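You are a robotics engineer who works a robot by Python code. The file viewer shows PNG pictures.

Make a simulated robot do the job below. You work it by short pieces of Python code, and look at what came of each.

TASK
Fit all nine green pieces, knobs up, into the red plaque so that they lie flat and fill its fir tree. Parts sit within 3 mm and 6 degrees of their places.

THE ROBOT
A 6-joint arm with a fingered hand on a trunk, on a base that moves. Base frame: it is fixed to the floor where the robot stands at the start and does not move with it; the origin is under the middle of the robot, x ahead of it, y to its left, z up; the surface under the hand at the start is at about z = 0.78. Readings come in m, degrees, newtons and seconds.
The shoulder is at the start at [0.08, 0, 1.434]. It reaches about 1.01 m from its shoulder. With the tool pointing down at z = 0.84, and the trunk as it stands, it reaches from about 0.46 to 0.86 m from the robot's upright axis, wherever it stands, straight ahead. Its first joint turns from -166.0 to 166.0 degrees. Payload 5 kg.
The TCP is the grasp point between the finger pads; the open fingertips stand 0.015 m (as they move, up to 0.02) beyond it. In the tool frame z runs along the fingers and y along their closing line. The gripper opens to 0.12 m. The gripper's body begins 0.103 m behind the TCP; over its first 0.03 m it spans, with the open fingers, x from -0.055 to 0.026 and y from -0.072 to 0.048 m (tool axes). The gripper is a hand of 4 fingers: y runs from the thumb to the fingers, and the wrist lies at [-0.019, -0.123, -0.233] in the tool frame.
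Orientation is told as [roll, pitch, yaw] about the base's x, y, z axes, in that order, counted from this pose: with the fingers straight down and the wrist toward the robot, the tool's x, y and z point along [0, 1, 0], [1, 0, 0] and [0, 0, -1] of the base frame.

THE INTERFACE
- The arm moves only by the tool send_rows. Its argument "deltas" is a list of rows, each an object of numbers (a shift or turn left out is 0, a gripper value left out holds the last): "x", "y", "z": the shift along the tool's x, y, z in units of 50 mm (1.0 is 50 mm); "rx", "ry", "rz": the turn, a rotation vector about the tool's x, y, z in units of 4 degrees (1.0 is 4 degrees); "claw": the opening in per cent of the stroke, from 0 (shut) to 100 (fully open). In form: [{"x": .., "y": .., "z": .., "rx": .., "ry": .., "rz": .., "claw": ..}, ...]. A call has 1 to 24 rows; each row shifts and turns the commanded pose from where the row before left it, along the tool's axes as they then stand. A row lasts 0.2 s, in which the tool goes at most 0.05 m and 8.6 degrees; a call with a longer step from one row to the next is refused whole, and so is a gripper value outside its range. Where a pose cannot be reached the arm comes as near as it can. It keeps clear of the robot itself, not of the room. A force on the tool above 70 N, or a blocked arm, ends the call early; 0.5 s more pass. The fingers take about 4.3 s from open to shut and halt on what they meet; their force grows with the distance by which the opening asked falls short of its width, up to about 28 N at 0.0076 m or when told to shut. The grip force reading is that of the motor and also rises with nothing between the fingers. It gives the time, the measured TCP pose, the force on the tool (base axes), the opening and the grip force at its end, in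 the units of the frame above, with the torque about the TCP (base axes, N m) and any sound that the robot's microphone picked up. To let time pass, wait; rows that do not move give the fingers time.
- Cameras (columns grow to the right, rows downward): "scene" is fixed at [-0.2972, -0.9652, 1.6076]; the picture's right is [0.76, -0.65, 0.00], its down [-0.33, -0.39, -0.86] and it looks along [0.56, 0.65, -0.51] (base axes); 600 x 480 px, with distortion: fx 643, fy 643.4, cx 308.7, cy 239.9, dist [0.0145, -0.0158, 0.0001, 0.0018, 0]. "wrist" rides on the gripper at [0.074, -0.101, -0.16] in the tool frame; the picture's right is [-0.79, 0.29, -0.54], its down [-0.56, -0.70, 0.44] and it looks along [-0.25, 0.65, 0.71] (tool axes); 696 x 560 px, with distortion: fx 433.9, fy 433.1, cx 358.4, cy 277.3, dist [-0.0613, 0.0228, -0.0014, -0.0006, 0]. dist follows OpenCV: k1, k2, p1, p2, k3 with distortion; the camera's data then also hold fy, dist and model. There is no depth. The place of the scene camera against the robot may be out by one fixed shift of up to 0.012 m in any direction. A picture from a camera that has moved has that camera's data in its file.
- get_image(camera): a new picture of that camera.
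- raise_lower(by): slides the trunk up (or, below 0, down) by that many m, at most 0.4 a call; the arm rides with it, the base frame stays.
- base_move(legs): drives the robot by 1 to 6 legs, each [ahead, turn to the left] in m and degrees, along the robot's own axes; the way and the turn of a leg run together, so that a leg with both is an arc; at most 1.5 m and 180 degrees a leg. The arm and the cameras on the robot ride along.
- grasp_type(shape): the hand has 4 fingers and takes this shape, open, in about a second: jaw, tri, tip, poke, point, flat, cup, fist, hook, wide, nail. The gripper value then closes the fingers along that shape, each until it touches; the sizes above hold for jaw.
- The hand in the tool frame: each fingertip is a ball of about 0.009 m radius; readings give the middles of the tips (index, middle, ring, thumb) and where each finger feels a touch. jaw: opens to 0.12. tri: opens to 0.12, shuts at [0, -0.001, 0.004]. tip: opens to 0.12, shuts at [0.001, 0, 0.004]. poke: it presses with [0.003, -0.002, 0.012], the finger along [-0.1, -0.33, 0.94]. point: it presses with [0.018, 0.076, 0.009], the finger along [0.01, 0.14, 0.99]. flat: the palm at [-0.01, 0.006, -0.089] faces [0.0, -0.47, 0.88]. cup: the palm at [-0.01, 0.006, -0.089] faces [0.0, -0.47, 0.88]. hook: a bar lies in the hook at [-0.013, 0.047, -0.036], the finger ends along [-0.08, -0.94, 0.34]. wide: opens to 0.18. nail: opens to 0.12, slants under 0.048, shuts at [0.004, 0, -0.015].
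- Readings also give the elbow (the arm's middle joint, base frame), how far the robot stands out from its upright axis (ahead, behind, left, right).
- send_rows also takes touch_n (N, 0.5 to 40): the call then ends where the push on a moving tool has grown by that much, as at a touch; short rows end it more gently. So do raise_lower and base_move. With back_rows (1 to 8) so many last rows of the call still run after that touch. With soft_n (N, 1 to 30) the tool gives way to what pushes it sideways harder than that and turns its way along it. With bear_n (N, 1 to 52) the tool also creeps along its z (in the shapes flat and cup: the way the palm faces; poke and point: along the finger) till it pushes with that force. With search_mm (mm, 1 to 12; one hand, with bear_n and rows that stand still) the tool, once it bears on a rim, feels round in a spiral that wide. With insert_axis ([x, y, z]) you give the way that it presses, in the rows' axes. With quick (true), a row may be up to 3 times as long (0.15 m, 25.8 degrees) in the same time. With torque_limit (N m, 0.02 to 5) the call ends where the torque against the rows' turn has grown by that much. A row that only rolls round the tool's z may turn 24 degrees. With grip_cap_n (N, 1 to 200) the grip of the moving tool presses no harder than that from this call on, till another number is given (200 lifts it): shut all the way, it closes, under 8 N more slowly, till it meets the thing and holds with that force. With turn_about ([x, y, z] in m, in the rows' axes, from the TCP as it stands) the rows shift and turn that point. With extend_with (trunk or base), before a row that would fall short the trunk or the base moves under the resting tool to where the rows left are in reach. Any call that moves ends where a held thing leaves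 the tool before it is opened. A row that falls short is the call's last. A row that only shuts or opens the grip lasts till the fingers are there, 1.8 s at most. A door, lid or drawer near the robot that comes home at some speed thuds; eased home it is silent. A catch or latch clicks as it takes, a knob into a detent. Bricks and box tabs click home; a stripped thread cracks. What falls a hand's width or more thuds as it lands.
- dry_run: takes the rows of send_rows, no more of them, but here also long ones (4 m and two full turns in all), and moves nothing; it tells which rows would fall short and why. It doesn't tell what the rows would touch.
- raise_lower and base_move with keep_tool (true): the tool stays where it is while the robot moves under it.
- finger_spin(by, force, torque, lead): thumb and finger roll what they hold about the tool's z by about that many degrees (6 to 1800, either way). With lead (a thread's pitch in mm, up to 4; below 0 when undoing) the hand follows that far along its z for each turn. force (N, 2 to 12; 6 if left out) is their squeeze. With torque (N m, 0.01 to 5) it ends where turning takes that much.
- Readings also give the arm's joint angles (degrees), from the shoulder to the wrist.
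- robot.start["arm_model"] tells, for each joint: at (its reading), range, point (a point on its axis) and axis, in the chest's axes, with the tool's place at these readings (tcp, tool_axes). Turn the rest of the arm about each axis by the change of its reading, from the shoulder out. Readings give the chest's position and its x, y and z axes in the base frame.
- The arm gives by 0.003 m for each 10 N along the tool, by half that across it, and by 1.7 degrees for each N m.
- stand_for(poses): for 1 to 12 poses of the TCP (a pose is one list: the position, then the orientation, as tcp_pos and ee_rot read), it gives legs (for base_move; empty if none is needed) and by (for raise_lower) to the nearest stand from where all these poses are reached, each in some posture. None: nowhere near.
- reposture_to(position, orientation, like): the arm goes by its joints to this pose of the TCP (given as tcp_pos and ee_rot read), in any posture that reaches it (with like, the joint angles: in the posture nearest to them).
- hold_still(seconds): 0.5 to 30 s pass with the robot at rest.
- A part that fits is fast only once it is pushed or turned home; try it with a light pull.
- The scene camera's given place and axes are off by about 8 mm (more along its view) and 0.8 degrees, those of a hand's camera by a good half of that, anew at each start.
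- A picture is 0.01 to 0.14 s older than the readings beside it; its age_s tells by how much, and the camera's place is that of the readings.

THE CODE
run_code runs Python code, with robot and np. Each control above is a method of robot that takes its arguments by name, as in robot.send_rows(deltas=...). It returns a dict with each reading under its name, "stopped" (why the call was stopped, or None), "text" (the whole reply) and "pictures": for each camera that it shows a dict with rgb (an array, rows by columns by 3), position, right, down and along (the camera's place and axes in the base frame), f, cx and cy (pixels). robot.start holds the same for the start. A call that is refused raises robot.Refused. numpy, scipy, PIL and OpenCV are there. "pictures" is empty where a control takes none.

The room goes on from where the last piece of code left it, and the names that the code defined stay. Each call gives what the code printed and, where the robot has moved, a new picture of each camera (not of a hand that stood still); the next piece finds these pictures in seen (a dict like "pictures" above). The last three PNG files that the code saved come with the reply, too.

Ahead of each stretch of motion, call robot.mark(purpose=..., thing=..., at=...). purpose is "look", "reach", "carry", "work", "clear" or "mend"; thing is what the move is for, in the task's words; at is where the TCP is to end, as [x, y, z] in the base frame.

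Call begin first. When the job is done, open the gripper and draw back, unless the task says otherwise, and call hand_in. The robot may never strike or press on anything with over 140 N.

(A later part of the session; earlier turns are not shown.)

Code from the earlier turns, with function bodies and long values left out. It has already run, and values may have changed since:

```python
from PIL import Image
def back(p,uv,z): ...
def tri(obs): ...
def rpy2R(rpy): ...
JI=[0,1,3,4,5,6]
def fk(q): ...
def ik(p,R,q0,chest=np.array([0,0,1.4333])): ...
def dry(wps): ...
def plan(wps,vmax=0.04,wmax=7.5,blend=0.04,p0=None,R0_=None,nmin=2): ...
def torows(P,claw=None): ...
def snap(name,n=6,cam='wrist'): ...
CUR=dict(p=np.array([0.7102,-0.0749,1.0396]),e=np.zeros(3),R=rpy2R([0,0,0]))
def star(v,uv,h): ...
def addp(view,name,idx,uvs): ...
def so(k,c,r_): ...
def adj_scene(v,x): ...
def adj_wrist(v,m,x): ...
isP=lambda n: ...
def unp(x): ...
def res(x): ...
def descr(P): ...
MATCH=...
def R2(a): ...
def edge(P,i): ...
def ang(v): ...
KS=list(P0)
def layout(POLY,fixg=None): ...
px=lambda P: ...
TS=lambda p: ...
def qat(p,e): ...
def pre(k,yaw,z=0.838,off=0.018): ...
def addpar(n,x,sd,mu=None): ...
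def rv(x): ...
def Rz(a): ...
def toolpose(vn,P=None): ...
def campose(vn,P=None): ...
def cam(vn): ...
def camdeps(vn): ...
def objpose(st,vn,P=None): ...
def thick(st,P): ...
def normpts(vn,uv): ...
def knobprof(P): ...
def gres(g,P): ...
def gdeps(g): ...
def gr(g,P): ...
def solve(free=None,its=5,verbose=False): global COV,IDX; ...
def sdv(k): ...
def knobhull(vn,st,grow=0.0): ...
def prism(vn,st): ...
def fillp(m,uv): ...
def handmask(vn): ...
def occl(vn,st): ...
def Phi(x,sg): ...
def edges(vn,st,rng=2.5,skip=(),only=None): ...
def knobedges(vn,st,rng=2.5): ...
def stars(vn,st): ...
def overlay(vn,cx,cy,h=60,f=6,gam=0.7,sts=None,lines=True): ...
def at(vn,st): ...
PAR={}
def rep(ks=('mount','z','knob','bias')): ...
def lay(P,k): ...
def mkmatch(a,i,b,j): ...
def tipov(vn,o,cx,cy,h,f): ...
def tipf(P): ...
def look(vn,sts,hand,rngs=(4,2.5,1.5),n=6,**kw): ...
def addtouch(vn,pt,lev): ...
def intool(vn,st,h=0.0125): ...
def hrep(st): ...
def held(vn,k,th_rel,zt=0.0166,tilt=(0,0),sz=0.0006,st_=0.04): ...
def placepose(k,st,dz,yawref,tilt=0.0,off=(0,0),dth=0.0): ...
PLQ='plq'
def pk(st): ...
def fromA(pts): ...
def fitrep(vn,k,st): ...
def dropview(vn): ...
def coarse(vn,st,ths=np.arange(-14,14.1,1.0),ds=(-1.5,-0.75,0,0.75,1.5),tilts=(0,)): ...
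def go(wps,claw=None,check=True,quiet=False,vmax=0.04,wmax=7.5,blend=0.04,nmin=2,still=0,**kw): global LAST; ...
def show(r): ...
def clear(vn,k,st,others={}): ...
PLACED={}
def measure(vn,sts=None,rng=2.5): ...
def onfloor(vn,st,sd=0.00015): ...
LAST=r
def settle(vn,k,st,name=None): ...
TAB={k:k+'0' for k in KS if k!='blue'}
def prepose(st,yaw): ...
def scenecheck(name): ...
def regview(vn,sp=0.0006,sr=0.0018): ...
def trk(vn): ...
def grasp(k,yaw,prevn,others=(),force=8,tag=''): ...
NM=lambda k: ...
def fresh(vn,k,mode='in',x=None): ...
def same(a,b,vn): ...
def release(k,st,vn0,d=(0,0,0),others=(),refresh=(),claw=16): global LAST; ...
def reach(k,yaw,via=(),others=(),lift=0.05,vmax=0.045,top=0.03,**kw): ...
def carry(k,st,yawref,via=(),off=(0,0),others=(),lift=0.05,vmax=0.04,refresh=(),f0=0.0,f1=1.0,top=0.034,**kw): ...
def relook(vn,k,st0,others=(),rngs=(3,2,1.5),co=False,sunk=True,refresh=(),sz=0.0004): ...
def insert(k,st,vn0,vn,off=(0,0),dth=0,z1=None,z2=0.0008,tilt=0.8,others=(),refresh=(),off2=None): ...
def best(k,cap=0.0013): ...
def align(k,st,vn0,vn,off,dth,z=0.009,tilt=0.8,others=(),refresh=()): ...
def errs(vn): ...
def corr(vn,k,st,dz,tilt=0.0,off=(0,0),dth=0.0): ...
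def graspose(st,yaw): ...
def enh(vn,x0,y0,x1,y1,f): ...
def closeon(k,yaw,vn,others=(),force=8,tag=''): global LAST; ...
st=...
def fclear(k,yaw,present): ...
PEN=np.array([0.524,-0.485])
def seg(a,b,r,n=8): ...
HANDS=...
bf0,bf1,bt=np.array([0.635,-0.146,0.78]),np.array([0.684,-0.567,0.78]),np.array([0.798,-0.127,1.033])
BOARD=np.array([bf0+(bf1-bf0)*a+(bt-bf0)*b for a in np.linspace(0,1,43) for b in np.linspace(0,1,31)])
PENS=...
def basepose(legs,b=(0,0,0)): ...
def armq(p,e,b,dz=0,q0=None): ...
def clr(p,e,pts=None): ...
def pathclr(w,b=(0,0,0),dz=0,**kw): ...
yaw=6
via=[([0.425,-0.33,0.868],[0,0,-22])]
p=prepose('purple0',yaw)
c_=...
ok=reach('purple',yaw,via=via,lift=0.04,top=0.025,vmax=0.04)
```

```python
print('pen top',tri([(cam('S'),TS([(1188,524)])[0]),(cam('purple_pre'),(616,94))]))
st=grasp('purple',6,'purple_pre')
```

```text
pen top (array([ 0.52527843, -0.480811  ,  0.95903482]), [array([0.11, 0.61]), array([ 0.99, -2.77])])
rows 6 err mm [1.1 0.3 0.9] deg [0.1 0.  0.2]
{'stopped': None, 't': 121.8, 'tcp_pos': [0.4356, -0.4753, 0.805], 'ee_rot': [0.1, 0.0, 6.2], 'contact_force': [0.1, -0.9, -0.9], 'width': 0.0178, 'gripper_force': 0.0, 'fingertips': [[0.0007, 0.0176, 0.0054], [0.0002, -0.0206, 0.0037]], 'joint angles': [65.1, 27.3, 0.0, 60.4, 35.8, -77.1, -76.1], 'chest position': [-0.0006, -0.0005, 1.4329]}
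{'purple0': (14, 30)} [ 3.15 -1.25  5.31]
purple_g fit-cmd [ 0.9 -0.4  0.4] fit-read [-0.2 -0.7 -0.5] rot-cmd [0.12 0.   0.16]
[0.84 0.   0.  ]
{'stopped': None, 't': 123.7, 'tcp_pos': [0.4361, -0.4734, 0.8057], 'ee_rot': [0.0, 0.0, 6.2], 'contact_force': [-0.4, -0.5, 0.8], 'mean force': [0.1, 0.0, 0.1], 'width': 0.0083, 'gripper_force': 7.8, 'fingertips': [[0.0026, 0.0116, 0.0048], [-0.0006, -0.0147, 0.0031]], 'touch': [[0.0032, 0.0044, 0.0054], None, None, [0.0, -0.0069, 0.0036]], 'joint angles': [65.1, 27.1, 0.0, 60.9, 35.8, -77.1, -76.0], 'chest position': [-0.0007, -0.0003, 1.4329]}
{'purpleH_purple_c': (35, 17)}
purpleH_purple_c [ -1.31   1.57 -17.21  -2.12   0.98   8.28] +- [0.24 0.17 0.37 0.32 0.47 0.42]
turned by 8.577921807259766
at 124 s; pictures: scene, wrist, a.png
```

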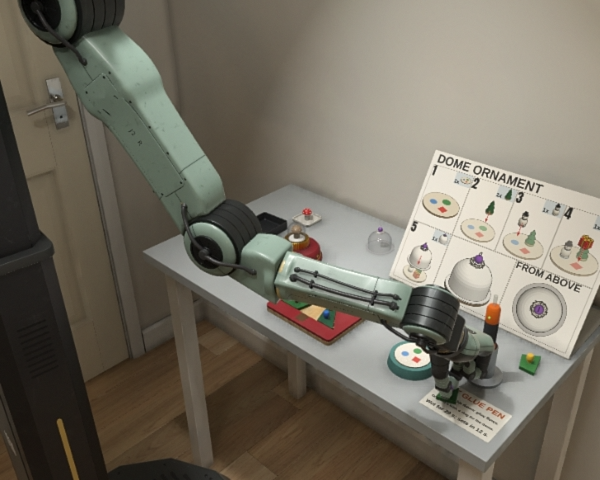

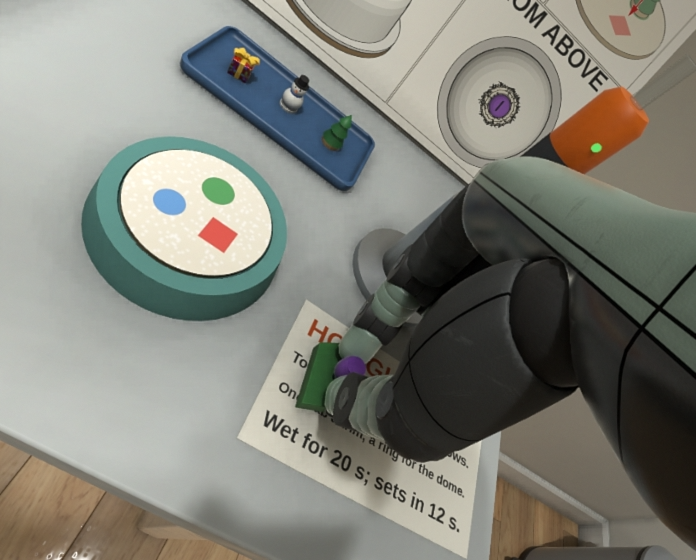

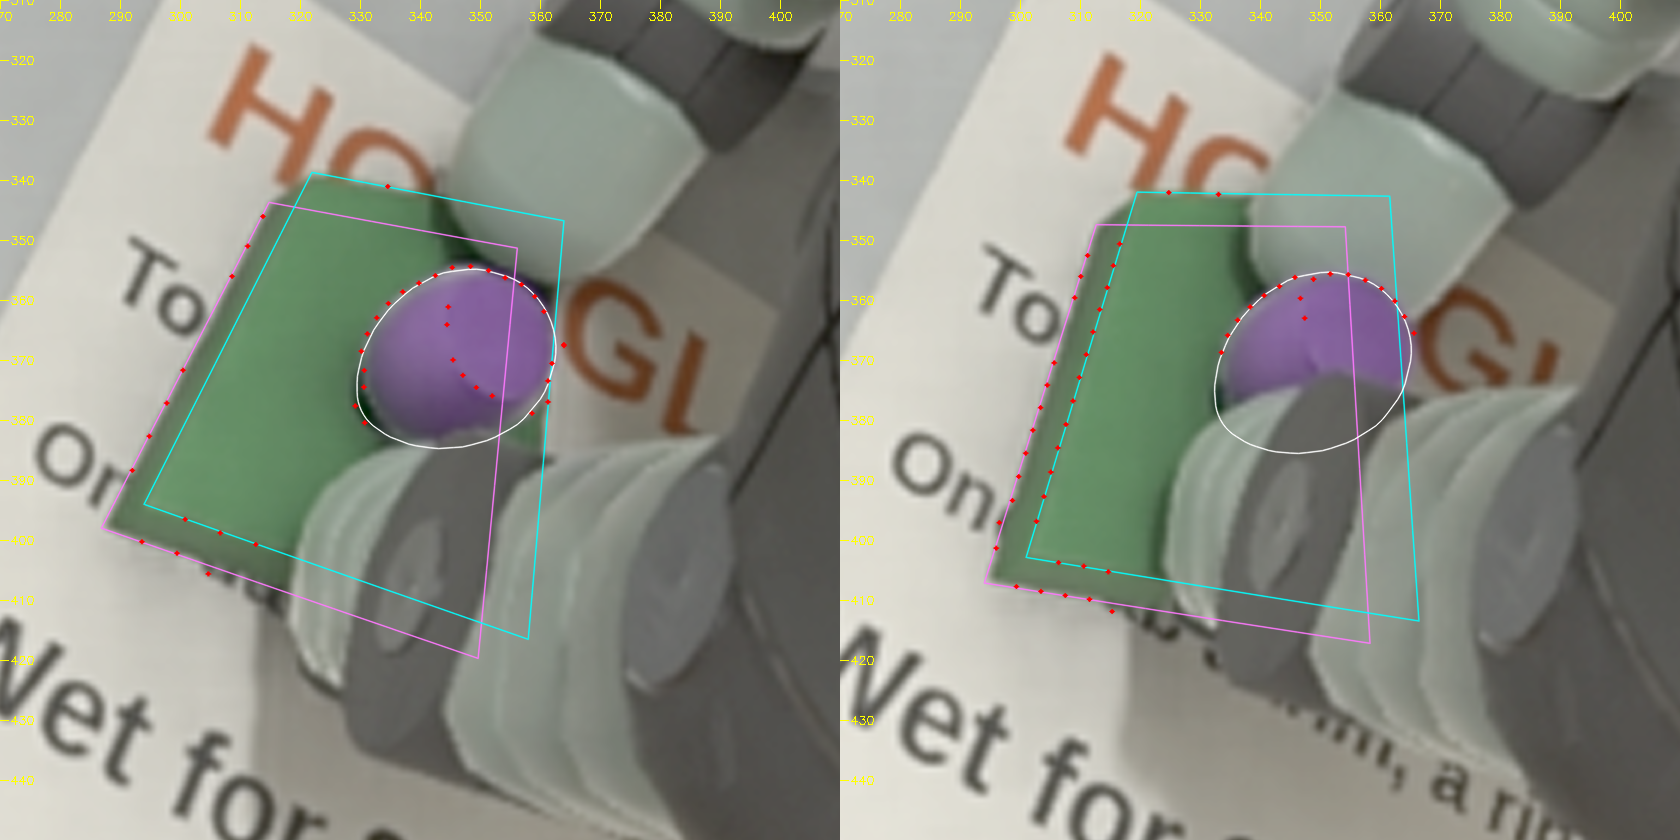

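```python
import inspect
a=robot.get_image(camera='scene');b=robot.get_image(camera='wrist')
Image.fromarray(a['pictures']['scene']['rgb']).resize((1200,960)).save('a.png');Image.fromarray(b['pictures']['wrist']['rgb']).save('b.png')
off,dth=best('purple');print(placepose('purple',st,0.011,-8,off=off*1e-3))
```

```text
best [-0.72  0.06  0.05] clear [1.95 2.01 2.08 1.71 1.65 1.87]
(array([ 0.43682003, -0.13621911,  0.82477218]), array([ 0.        ,  0.        , -8.28378204]))
at 124 s; pictures: a.png, b.png
```

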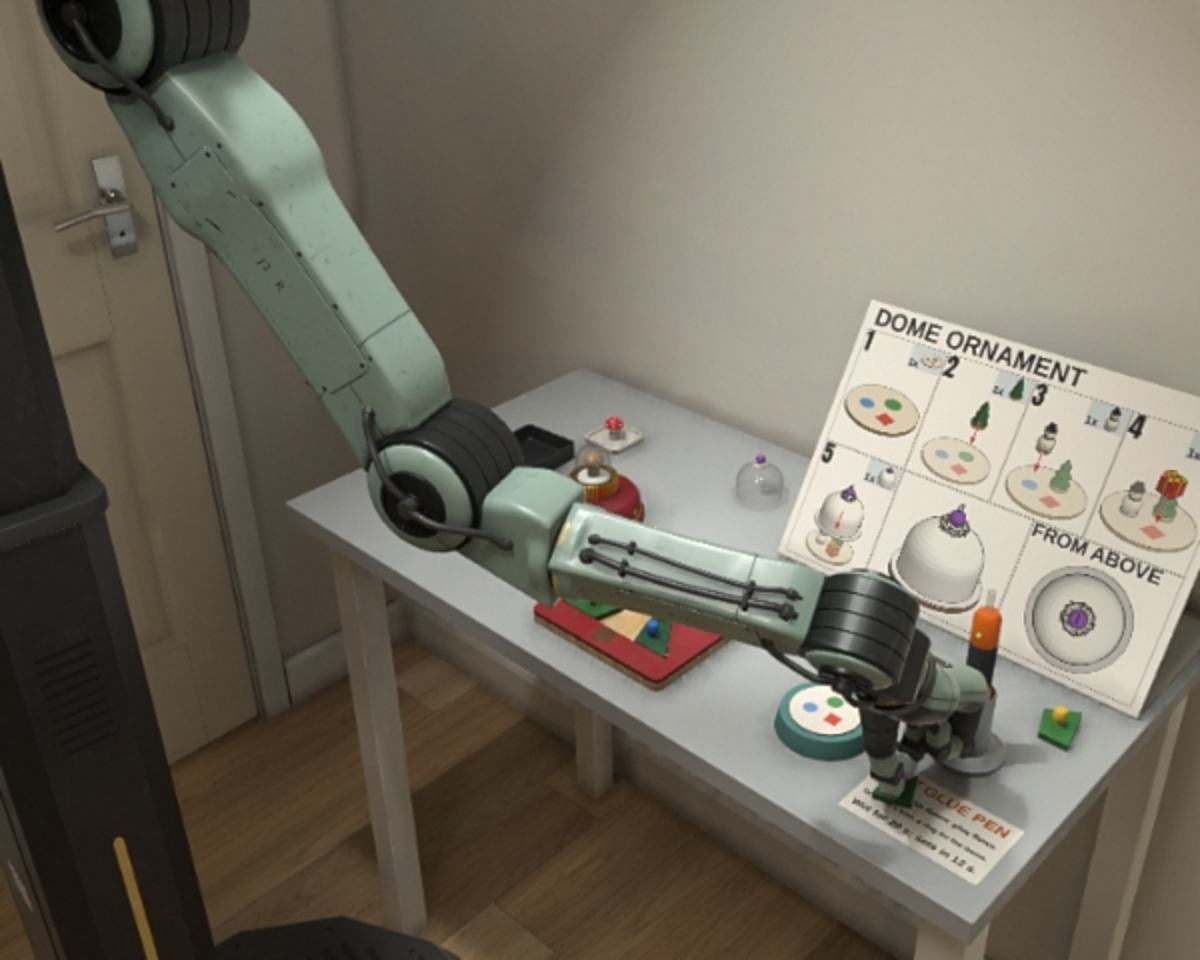

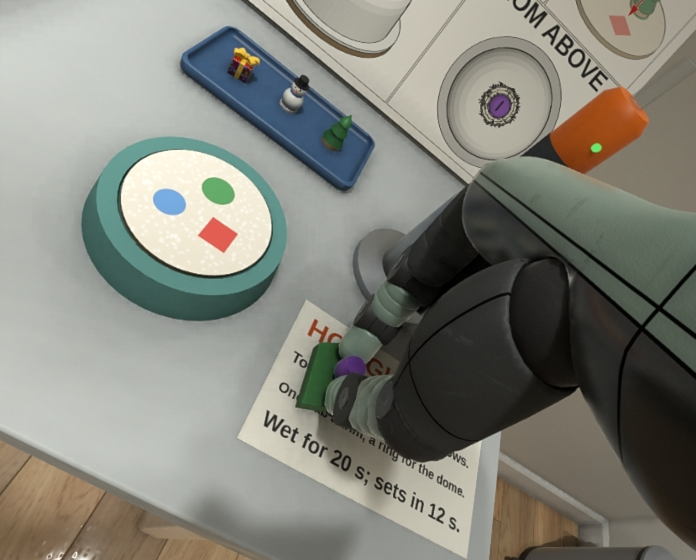

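```python
p,e=placepose('purple',st,0.011,-8,off=off*1e-3);e0=CUR['e'].copy()
w=[(CUR['p']+[0,0,0.008],e0),(CUR['p']+[0,0,0.06],e0),(p+[0,0,0.034],e),(p,e)]
print(pathclr(w,vmax=0.04,blend=[0.004,0.03,0.025]))
P=plan(w,0.04,8.4,[0.004,0.03,0.025]);print(P.round(3))
print(robot.dry_run(deltas=torows(P))['text'])
print([m for m in MATCH if 'purple' in (m[0][0],m[1][0]) or 'yellow' in (m[0][0],m[1][0])])
o,Rp=objpose(PLQ,None)
for k in ['purple','yellow']:
    L=lay(PAR,k);print(k,(np.c_[L,np.zeros(len(L))]@Rp.T+o)[:,:2].round(4))
```

```text
[(22, 203, -79), (25, 206, -83), (23, 208, -86), (35, 203, -86), (61, 198, -86), (93, 194, -85), (127, 189, -84), (162, 185, -82), (198, 180, -79), (234, 175, -76), (269, 171, -73), (277, 167, -69), (275, 165, -67)]
[[ 0.434 -0.475  0.815  0.     0.     6.   ]
 [ 0.434 -0.475  0.842  0.     0.     5.993]
 [ 0.435 -0.449  0.864  0.     0.     4.901]
 [ 0.435 -0.411  0.863  0.     0.     3.312]
 [ 0.435 -0.373  0.863  0.     0.     1.723]
 [ 0.435 -0.336  0.862  0.     0.     0.134]
 [ 0.436 -0.298  0.861  0.     0.    -1.455]
 [ 0.436 -0.26   0.861  0.     0.    -3.044]
 [ 0.436 -0.223  0.86   0.     0.    -4.633]
 [ 0.436 -0.185  0.86   0.     0.    -6.222]
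 [ 0.437 -0.148  0.857  0.     0.    -7.803]
 [ 0.437 -0.136  0.836  0.     0.    -8.284]
 [ 0.437 -0.136  0.825  0.     0.    -8.284]]
every row is in reach
fingertips at the last pose, as now bent (base frame): [[0.449, -0.134, 0.82], [0.432, -0.146, 0.893], [0.426, -0.167, 0.901], [0.422, -0.133, 0.822]]
[(('pink', 0), ('purple', 1)), (('white', 0), ('purple', 0)), (('orange', 5), ('purple', 2)), (('red', 0), ('yellow', 2)), (('yellow', 1), ('t', 5)), (('blue', 3), ('yellow', 0)), (('purple', 3), ('yellow', 3))]
purple [[ 0.4175 -0.1191]
 [ 0.4506 -0.1206]
 [ 0.4608 -0.144 ]
 [ 0.4245 -0.1535]]
yellow [[ 0.4233 -0.1535]
 [ 0.392  -0.1682]
 [ 0.3865 -0.1156]
 [ 0.4164 -0.1192]]
at 124 s; pictures: scene, wrist
```

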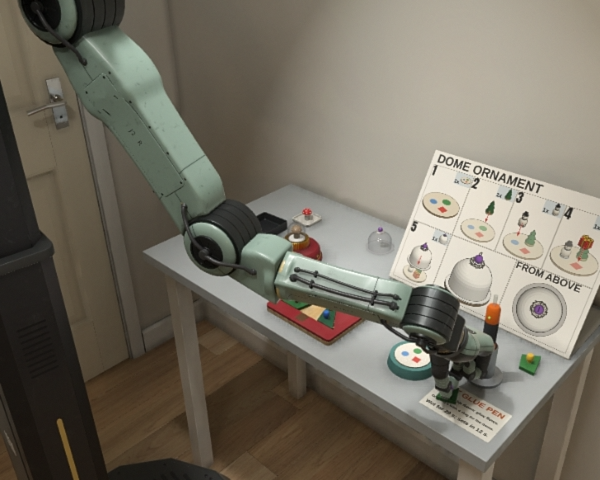

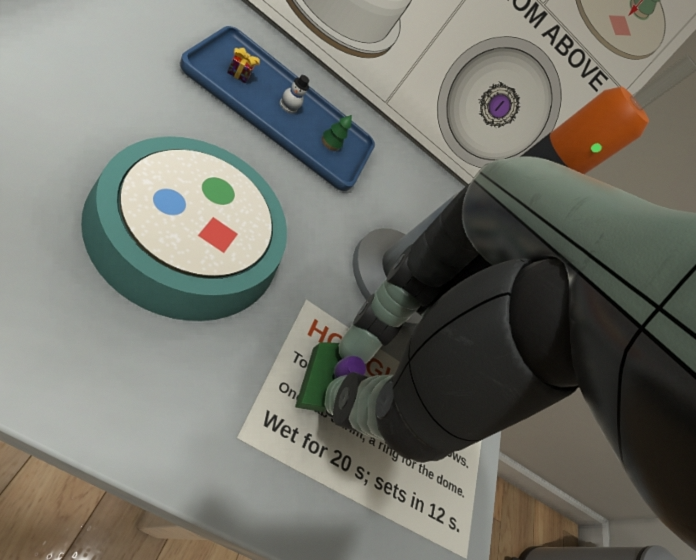

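```python
st=carry('purple',st,-8,lift=0.06,refresh=['white','pink','orange'],off=off*1e-3,vmax=0.035)
```

```text
[ 0.43682003 -0.13621911  0.82477218] [ 0.          0.         -8.28378204]
rows 15 err mm [ 0.4  1.4 -0.6] deg [-0.2  -0.1   0.08]
{'stopped': None, 't': 127.0, 'tcp_pos': [0.4372, -0.1348, 0.8242], 'ee_rot': [-0.2, -0.1, -8.2], 'contact_force': [0.0, 0.2, -0.6], 'width': 0.0073, 'gripper_force': 7.9, 'fingertips': [[0.0026, 0.0116, 0.0048], [0.0007, -0.0152, 0.0028]], 'touch': [[0.0033, 0.0058, 0.005], None, None, [0.0009, -0.0074, 0.0041]], 'joint angles': [30.3, -15.5, 0.0, 116.4, 14.2, -66.6, -23.8], 'chest position': [-0.0007, -0.0, 1.4329]}
tips moved True change [ 0.42  0.58 -0.35  1.35 -0.53 -2.49]
{'plq': (12, 3), 'rim': 21, 'trunk': 23, 'blueP_white_h': (19, 23), 'tealP_white_h': (24, 28), 'greyP_white_h': (16, 0), 'redP_pink_r': (46, 47), 'purpleH_purple_h': (12, 20), 'whiteP_purple_h': (35, 40), 'pinkP_purple_h': (21, 36), 'orangeP_purple_h': (3, 0)}
purpleH_purple_h [ -0.96   2.23 -17.53  -0.6    0.5    5.76] +- [0.27 0.26 0.32 1.01 0.82 0.66]
purple_h fit-cmd [ 0.4  1.2 -0.6] fit-read [ 0.  -0.2 -0.1] rot-cmd [-0.07  0.03  0.15]
purple offset mm [0.08 1.6 ] turn -2.38 bottom over floor [10.1  9.7  9.9 10.4]
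clear: pink0(n -156) [0.24 1.44] | white0(n -93) [-0.47  0.62] | orange5(n 105) [2.14 3.95]
white offset mm [-0.52  0.78] turn -0.50 bottom over floor [0. 0. 0. 0. 0. 0.]
pink offset mm [-0.09  0.68] turn 0.30 bottom over floor [0. 0. 0. 0. 0.]
at 127 s; pictures: scene, wrist, a.png
```

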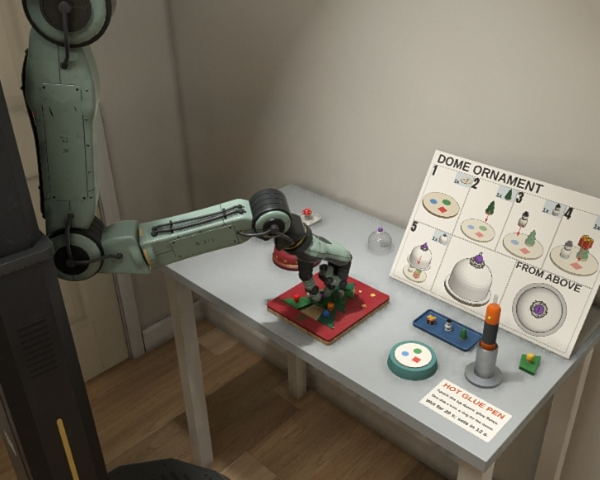

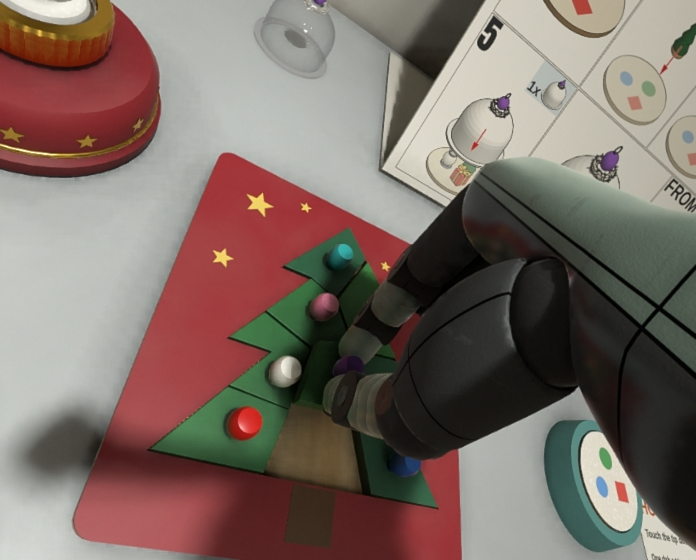

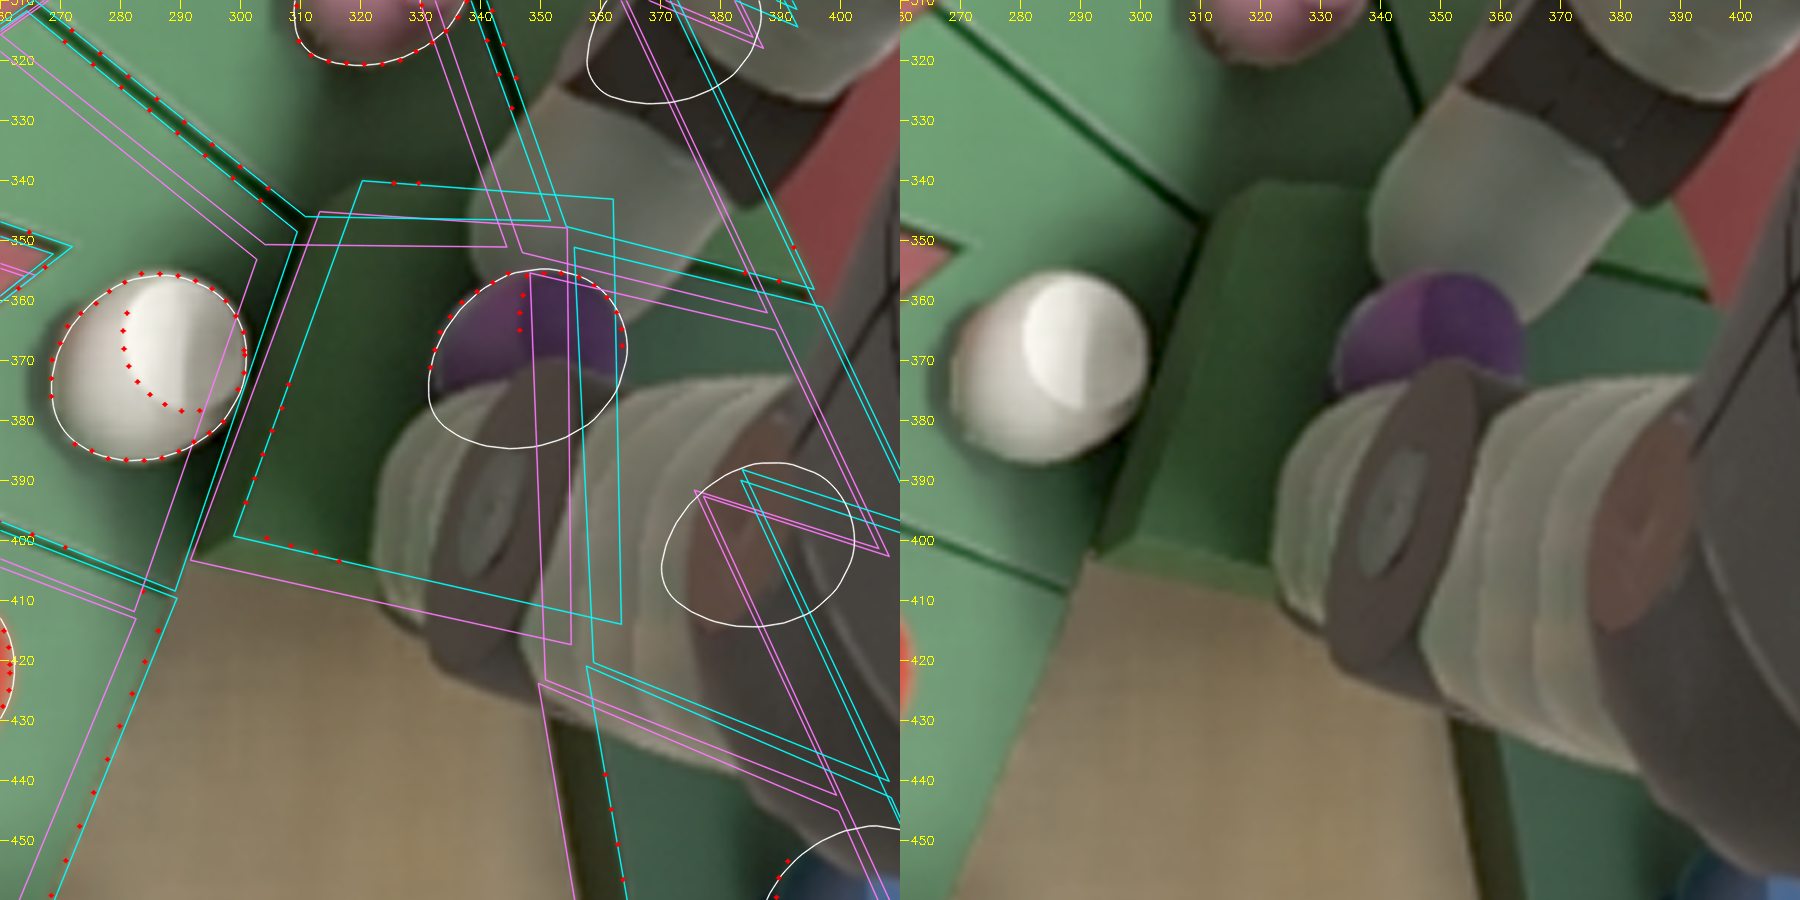

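```python
off,dth=best('purple')
st=insert('purple',st,'purple_h','purple_d',off=off,dth=dth,z1=0.0092,tilt=0.5,off2=(0.4,0.1),refresh=['white','pink'])
```

```text
best [-0.73  0.05  0.06] clear [1.92 2.03 2.03 1.71 1.65 1.86]
[-0.81256051 -1.57866824 -1.05925797] [ 0.339486   -0.28710065  2.4341221 ]
rows 8 err mm [ 1.2 -0.3  0.7] deg [-0.04 -0.01  0.05]
{'stopped': None, 't': 128.8, 'tcp_pos': [0.4383, -0.138, 0.816], 'ee_rot': [0.3, -0.3, -5.8], 'contact_force': [0.2, 0.4, 0.9], 'width': 0.0075, 'gripper_force': 7.6, 'fingertips': [[0.0026, 0.0116, 0.0048], [0.0007, -0.0152, 0.0028]], 'touch': [[0.0034, 0.0053, 0.0051], None, None, [0.0023, -0.0074, 0.0043]], 'joint angles': [31.9, -14.9, 0.0, 114.5, 17.1, -66.3, -28.2], 'chest position': [-0.0006, -0.0002, 1.4329]}
tips moved False change [ 1.03  0.64  0.03  1.31 -3.65 -0.97]
{'plq': (10, 3), 'rim': 57, 'trunk': 25, 'blueP_white_h': (25, 24), 'orangeP_white_h': (2, 0), 'tealP_white_h': (25, 31), 'greyP_white_h': (13, 0), 'redP_pink_r': (50, 50), 'purpleH_purple_d': (18, 21), 'whiteP_purple_d': (38, 42), 'pinkP_purple_d': (19, 35)}
purpleH_purple_d [ -0.06   2.93 -17.46   0.74  -2.74   4.67] +- [0.41 0.19 0.33 0.75 1.81 0.81]
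purple_d fit-cmd [ 1.2 -0.   1.1] fit-read [0.1 0.2 0.4] rot-cmd [-0.1   0.05  0.06]
purple offset mm [ 2.7 -0.3] turn -1.13 bottom over floor [1.6 3.3 3.6 1.5]
clear: pink0(n -156) [-1.01 -0.35] | white0(n -93) [1.69 2.09] | orange5(n 105) [0.03 1.02]
white offset mm [-0.51  0.73] turn -0.47 bottom over floor [0. 0. 0. 0. 0. 0.]
pink offset mm [0.21 0.48] turn 0.32 bottom over floor [0. 0. 0. 0. 0.]
at 129 s; pictures: scene, wrist, a.png
```

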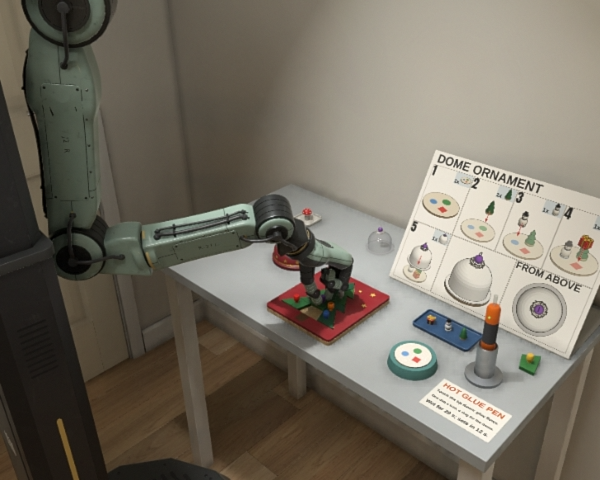

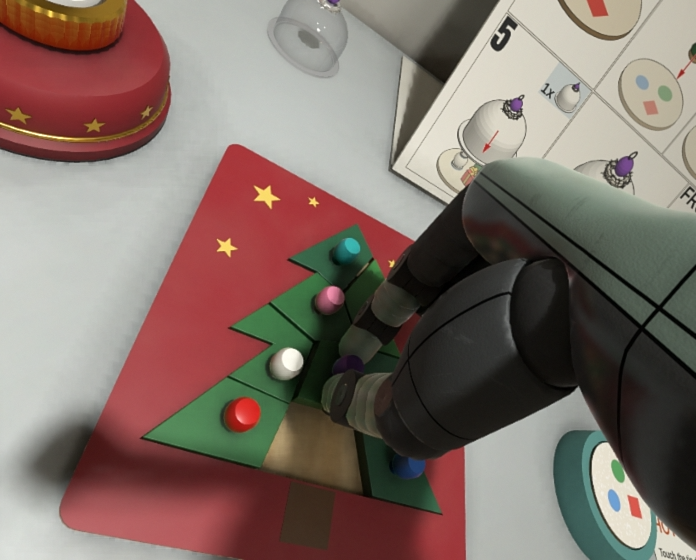

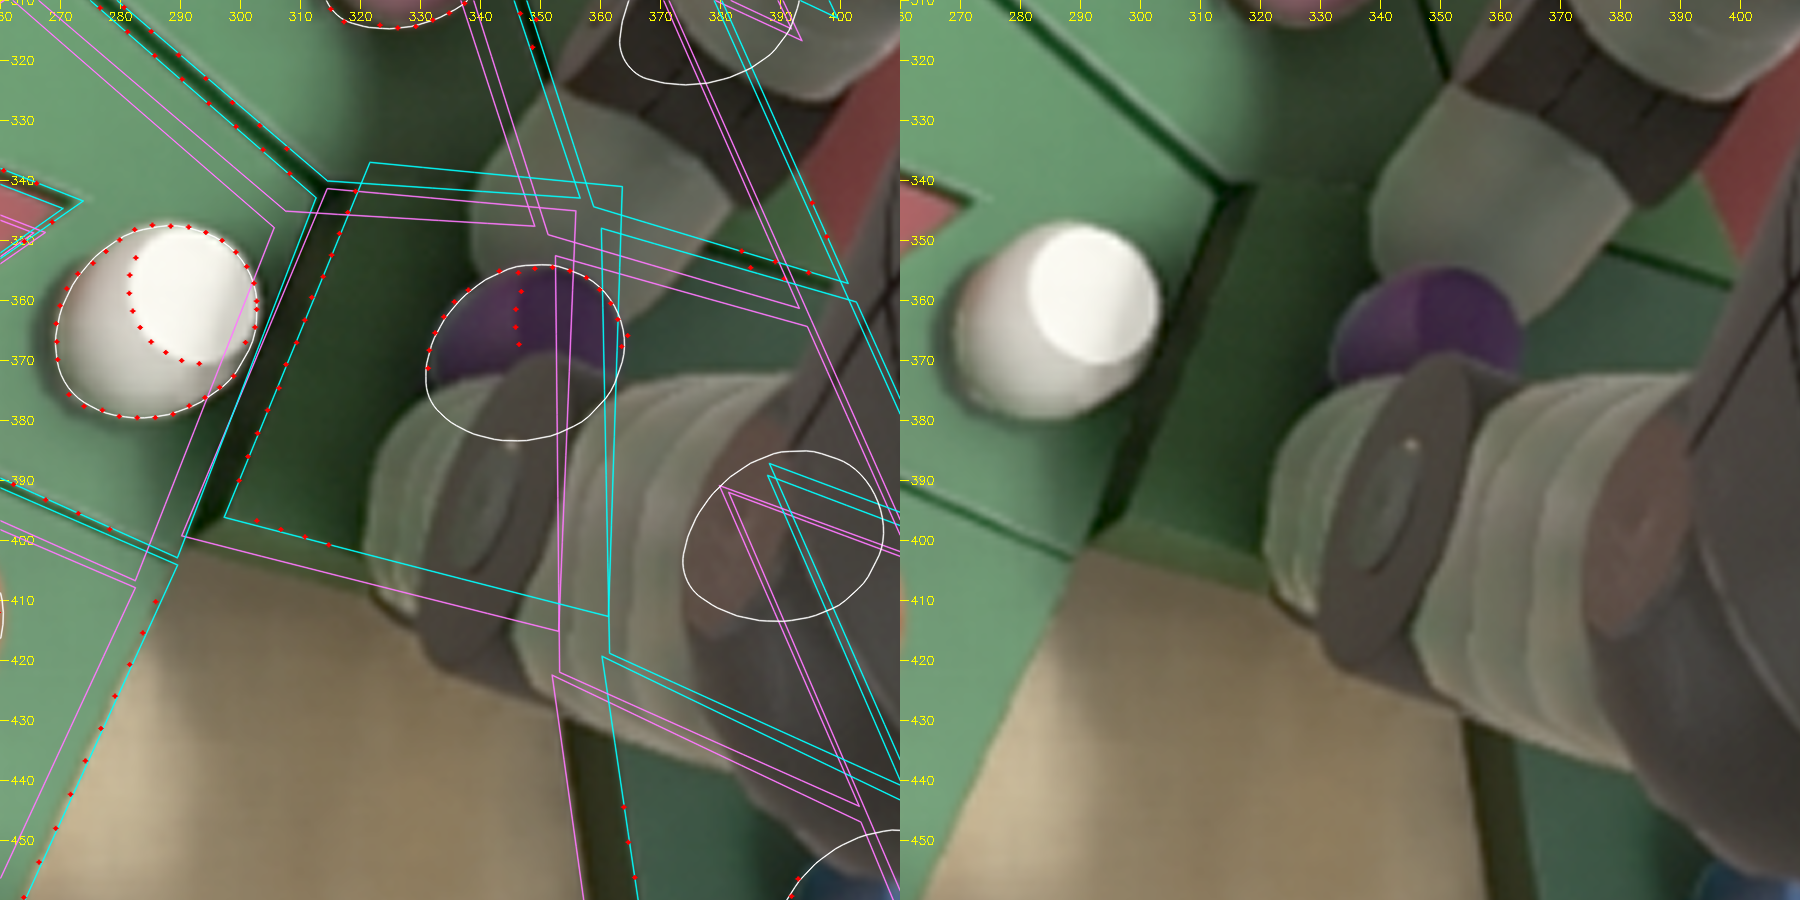

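```python
release('purple',st,'purple_d',(-0.9,0.2,-0.9),[],['white','pink'])
```

```text
{'stopped': None, 't': 130.9, 'tcp_pos': [0.4377, -0.1375, 0.8147], 'ee_rot': [0.3, -0.3, -5.8], 'contact_force': [-0.1, -0.7, -0.5], 'mean force': [-0.13, -0.06, -0.13], 'width': 0.0211, 'gripper_force': 0.0, 'fingertips': [[0.0026, 0.0192, 0.0053], [-0.0006, -0.0202, 0.0042]], 'joint angles': [32.1, -15.1, 0.0, 114.4, 17.2, -66.1, -28.5], 'chest position': [-0.0007, -0.0001, 1.4329]}
{'plq': (10, 3), 'rim': 48, 'trunk': 25, 'blueP_white_h': (21, 4), 'orangeP_white_h': (2, 0), 'tealP_white_h': (23, 29), 'greyP_white_h': (12, 0), 'redP_pink_r': (49, 50), 'purpleP': (14, 27), 'whiteP_purple_r': (42, 40), 'pinkP_purple_r': (21, 33)}
purple offset mm [ 0.24 -0.59] turn -3.51 bottom over floor [-0. -0. -0. -0.]
clear: pink0(n -156) [1.07 2.84] | white0(n -93) [1.26 3.06] | orange5(n 105) [-0.36  2.19]
white offset mm [-0.5   0.75] turn -0.40 bottom over floor [-0. -0. -0. -0. -0. -0.]
pink offset mm [0.24 0.49] turn 0.47 bottom over floor [-0. -0. -0. -0. -0.]
at 131 s; pictures: scene, wrist, a.png
```

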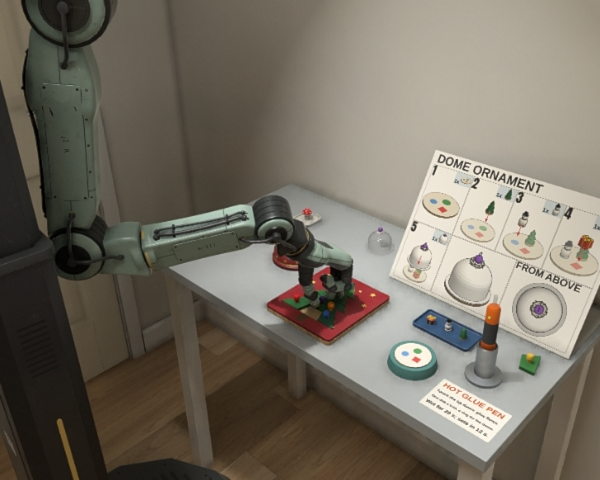

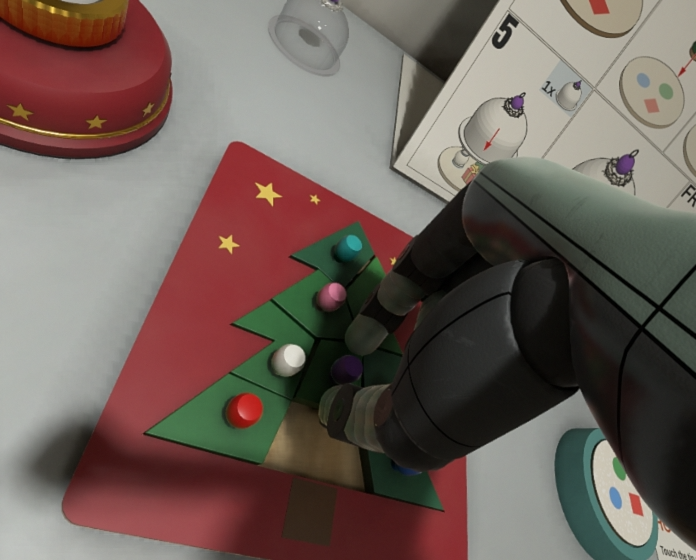

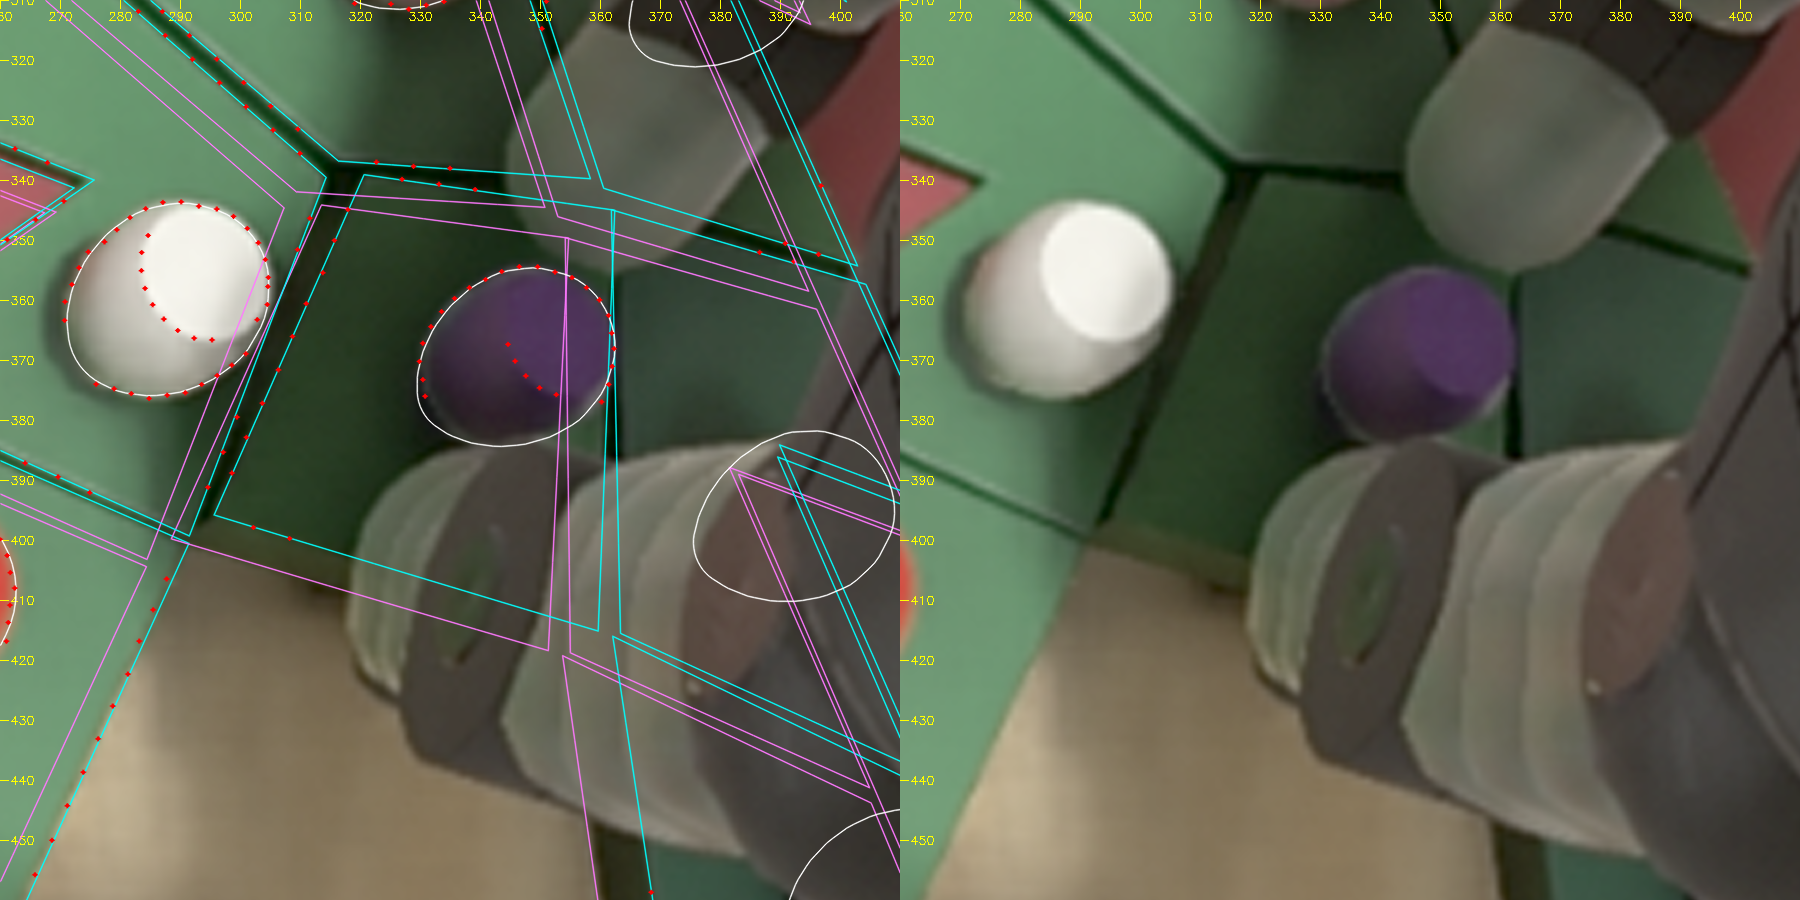

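```python
print(PLACED)
off,dth=best('yellow')
print(intool('purple_r','purpleP'))
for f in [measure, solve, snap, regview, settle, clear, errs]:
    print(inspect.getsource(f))
Image.fromarray(np.hstack([overlay('purple_r',335,410,100,4,0.5),overlay('purple_r',335,410,100,4,0.5,lines=False)])).save('a.png')
```

```text
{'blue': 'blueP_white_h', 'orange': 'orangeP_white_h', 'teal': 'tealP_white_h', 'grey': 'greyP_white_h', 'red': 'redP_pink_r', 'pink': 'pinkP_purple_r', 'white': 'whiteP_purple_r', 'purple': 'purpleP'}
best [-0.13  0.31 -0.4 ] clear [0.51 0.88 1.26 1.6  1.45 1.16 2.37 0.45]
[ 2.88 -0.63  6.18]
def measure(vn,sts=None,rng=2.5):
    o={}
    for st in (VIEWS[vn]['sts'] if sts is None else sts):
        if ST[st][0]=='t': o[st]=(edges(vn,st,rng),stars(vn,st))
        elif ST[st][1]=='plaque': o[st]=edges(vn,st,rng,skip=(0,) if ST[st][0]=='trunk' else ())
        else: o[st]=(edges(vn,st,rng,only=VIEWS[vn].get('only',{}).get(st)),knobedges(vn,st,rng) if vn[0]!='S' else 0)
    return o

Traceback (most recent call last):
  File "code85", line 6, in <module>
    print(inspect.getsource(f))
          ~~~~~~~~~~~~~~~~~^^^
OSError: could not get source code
at 131 s; pictures: none, as the robot has not moved
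```

```python
am=robot.start['arm_model'];print({k:(v if k!='joints' else [(j['range']) for j in v]) for k,v in am.items()} if isinstance(am,dict) else am)
print({k:v for k,v in LAST.items() if k not in('pictures','text')})
for yaw in (35,45,55):
    g=graspose(TAB['yellow'],yaw);pl=[0.4041,-0.1388,0.8147]
    poses=[list(g)+[0,0,yaw],list(g+[0,0,0.08])+[0,0,yaw],pl+[0,0,yaw-102.6],[pl[0],pl[1],0.87,0,0,yaw-102.6]]
    r=robot.stand_for(poses=[[float(x) for x in p] for p in poses]);print(yaw,r['text'])
for legs in ([[0,-75],[0.25,0]],[[0,-90],[0.3,0]],[[0,-65],[0.25,0]],[[0,-70],[0.2,0]],[[0,-90],[0.25,30]],[[0,-100],[0.28,50]],[[0,-90],[0.28,0],[0,45]]):
    b=basepose(legs);out=[]
    for p,e in [(graspose(TAB['yellow'],45),[0,0,45]),(graspose(TAB['yellow'],45)+[0,0,0.22],[0,0,45]),([0.4041,-0.1388,0.8147],[0,0,-57.6]),([0.4041,-0.1388,0.88],[0,0,-57.6])]:
        q,er,pts,el=armq(p,e,b);out.append((np.round(q).astype(int).tolist(),np.round(er,4),el.round(2).tolist()))
    print(legs,b.round(3));[print('   ',o) for o in out]
```

```text
{'at': [10.54, 28.04, 0.0, 100.22, 6.32, -91.71, -8.26], 'range': [[-164.0, 164.0], [-66.0, 124.0], [0.0, 0.0], [2.0, 147.0], [-164.0, 164.0], [-115.0, 115.0], [-172.0, 172.0]], 'point': [[0.0799, 0.0, 0.1051], [0.0799, 0.0, 0.0001], [0.1363, -0.0105, -0.1077], [0.3016, -0.0412, -0.341], [0.4092, -0.0612, -0.3041], [0.5876, -0.0944, -0.1609], [0.6297, -0.0944, -0.2169]], 'axis': [[0.0001, 0.0, -1.0], [-0.183, -0.9831, 0.0], [0.0, 0.0, 0.0], [-0.183, -0.9831, 0.0], [0.7719, -0.1437, 0.6193], [-0.1148, -0.9896, -0.0864], [0.6019, -0.0001, -0.7986]], 'slides': [False, False, False, False, False, False, False], 'tcp': [0.7105, -0.075, -0.3939], 'tool_axes': [[0.0001, 1.0, -0.0001], [1.0, -0.0001, 0.0001], [0.0001, -0.0001, -1.0]]}
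{'stopped': None, 't': 130.9, 'tcp_pos': [0.4377, -0.1375, 0.8147], 'ee_rot': [0.3, -0.3, -5.8], 'contact_force': [-0.1, -0.7, -0.5], 'mean force': [-0.13, -0.06, -0.13], 'torque': [0.0, 0.03, -0.03], 'width': 0.0211, 'gripper_force': 0.0, 'shape': 'tip', 'fingertips': [[0.0026, 0.0192, 0.0053], [-0.0125, -0.0039, -0.0559], [-0.0331, -0.0083, -0.0658], [-0.0006, -0.0202, 0.0042]], 'joint angles': [32.1, -15.1, 0.0, 114.4, 17.2, -66.1, -28.5], 'elbow': [0.0218, 0.0345, 1.0293], "joints allow a turn about the tool's z of": [0.0, -90.0], 'trunk travel left (down, up)': [-0.713, 0.127], 'robot x, y, heading': [-0.0012, 0.0017, 0.2], 'stands out': [0.49, 0.296, 0.338, 0.338], 'chest position': [-0.0007, -0.0001, 1.4329], 'chest axes': [[1.0, 0.0, 0.0], [0.0, 1.0, 0.0], [0.0, 0.0, 1.0]]}
35 legs: None
by: None
45 legs: [[0.0, -63.4], [0.3354, 0.0], [0.0, 63.4]]
by: 0.1
55 legs: [[0.0, -56.3], [0.2704, 0.0], [0.0, 56.3]]
by: 0.0
[[0, -75], [0.25, 0]] [  0.065  -0.241 -75.   ]
    ([-41, 25, 0, 64, 37, -83, -81], np.float64(0.0), [0.24, 0.14, 1.08])
    ([-41, 31, 0, 93, 39, -110, -61], np.float64(0.0), [0.26, 0.16, 1.1])
    ([-124, -3, 0, 103, -37, -108, 97], np.float64(0.0), [0.07, 0.02, 1.02])
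    ([-124, -1, 0, 112, -40, -117, 90], np.float64(0.0), [0.06, 0.03, 1.03])
[[0, -90], [0.3, 0]] [ -0.   -0.3 -90. ]
    ([-66, 34, 0, 49, 36, -72, -77], np.float64(0.0), [0.19, 0.24, 1.12])
    ([-66, 37, 0, 82, 35, -101, -57], np.float64(0.0), [0.19, 0.25, 1.13])
    ([-136, 12, 0, 85, -37, -104, 97], np.float64(0.0), [-0.01, 0.08, 1.04])
    ([-136, 13, 0, 95, -39, -112, 90], np.float64(0.0), [-0.01, 0.09, 1.05])
[[0, -65], [0.25, 0]] [  0.106  -0.227 -65.   ]
    ([-26, 20, 0, 73, 37, -88, -84], np.float64(0.0), [0.24, 0.08, 1.06])
    ([-26, 27, 0, 100, 41, -115, -62], np.float64(0.0), [0.28, 0.1, 1.09])
    ([-119, -9, 0, 110, -37, -111, 102], np.float64(0.0), [0.09, -0.03, 1.03])
    ([-119, -8, 0, 119, -40, -120, 94], np.float64(0.0), [0.09, -0.02, 1.02])
[[0, -70], [0.2, 0]] [  0.068  -0.188 -70.   ]
    ([-31, 30, 0, 57, 37, -83, -87], np.float64(0.0), [0.28, 0.12, 1.1])
    ([-31, 34, 0, 87, 40, -111, -66], np.float64(0.0), [0.3, 0.13, 1.12])
    ([-114, -9, 0, 110, -38, -105, 93], np.float64(0.0), [0.09, -0.03, 1.03])
    ([-114, -8, 0, 119, -40, -114, 86], np.float64(0.0), [0.09, -0.02, 1.02])
[[0, -90], [0.25, 30]] [  0.064  -0.239 -60.   ]
    ([-24, 23, 0, 67, 37, -85, -83], np.float64(0.0), [0.26, 0.08, 1.08])
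    ([-24, 30, 0, 95, 40, -112, -61], np.float64(0.0), [0.29, 0.1, 1.1])
    ([-110, -5, 0, 106, -37, -109, 98], np.float64(0.0), [0.08, -0.0, 1.02])
    ([-110, -4, 0, 115, -40, -118, 91], np.float64(0.0), [0.08, 0.01, 1.02])
[[0, -100], [0.28, 50]] [  0.07   -0.262 -50.   ]
    ([-14, 20, 0, 73, 37, -86, -81], np.float64(0.0), [0.25, 0.04, 1.06])
    ([-14, 27, 0, 100, 40, -113, -60], np.float64(0.0), [0.29, 0.05, 1.09])
    ([-104, -5, 0, 106, -37, -111, 101], np.float64(0.0), [0.08, 0.0, 1.02])
    ([-104, -4, 0, 115, -40, -120, 94], np.float64(0.0), [0.08, 0.01, 1.02])
[[0, -90], [0.28, 0], [0, 45]] [ -0.    -0.28 -45.  ]
    ([-14, 28, 0, 60, 36, -79, -80], np.float64(0.0), [0.3, 0.06, 1.09])
    ([-14, 33, 0, 89, 38, -107, -59], np.float64(0.0), [0.32, 0.06, 1.11])
    ([-93, 2, 0, 98, -37, -107, 96], np.float64(0.0), [0.08, 0.05, 1.03])
    ([-93, 3, 0, 107, -40, -115, 89], np.float64(0.0), [0.08, 0.06, 1.03])
at 131 s; pictures: scene, wrist
```

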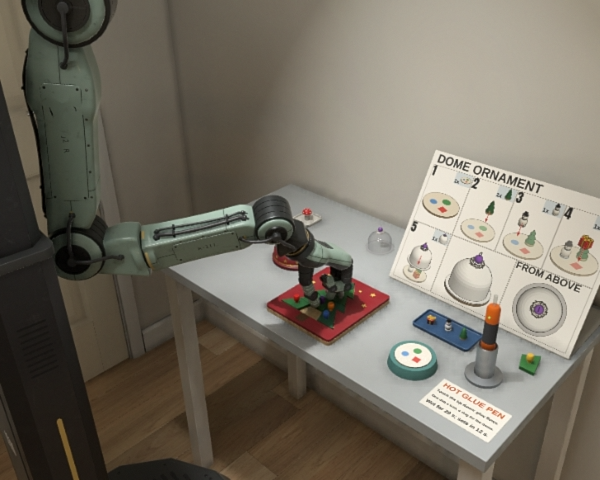

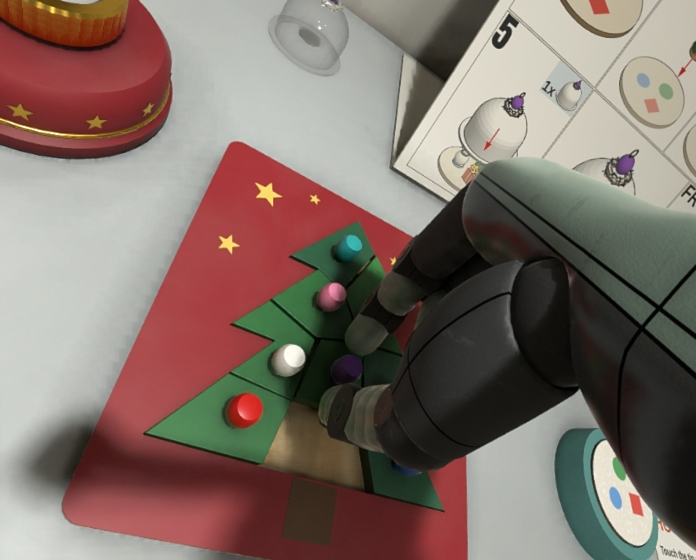

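```python
import itertools,time
t0=time.time();res=[]
gy=graspose(TAB['yellow'],47)
POS=[(gy,[0,0,47]),([0.50,-0.60,0.86],[0,0,35]),([0.40,-0.48,0.86],[0,0,0]),([0.40,-0.30,0.87],[0,0,-35]),([0.4041,-0.1388,0.86],[0,0,-55.6]),([0.4041,-0.1388,0.8147],[0,0,-55.6])]
for a,d,bb,dz in itertools.product((-45,-55,-65,-75),(0.15,0.2,0.25),(0,20),(0,0.06,0.1)):
    legs=[[0,a],[d,bb]];b=basepose(legs);Q=[];E=[];ER=[]
    for p,e in POS:
        q,er,pts,el=armq(p,e,b,dz);Q.append(q);E.append(el);ER.append(er)
    Q=np.array(Q);E=np.array(E)
    if max(ER)<1e-3 and Q[:,5].min()>-111 and Q[:,3].min()>30 and E[:,0].min()>0.04:
        print(legs,dz,b.round(3),'J6',Q[:,5].min().round(),'J4',Q[:,3].min().round(),Q[:,3].max().round(),'elx',E[:,0].min().round(3),'rleg',round(np.hypot(b[0]-0.37,b[1]+0.56),3))
print(time.time()-t0)
```

```text
[[0, -75], [0.2, 0]] 0 [  0.052  -0.193 -75.   ] J6 -109.0 J4 50.0 129.0 elx 0.055 rleg 0.486
12.070547580718994
at 131 s; pictures: none, as the robot has not moved
```

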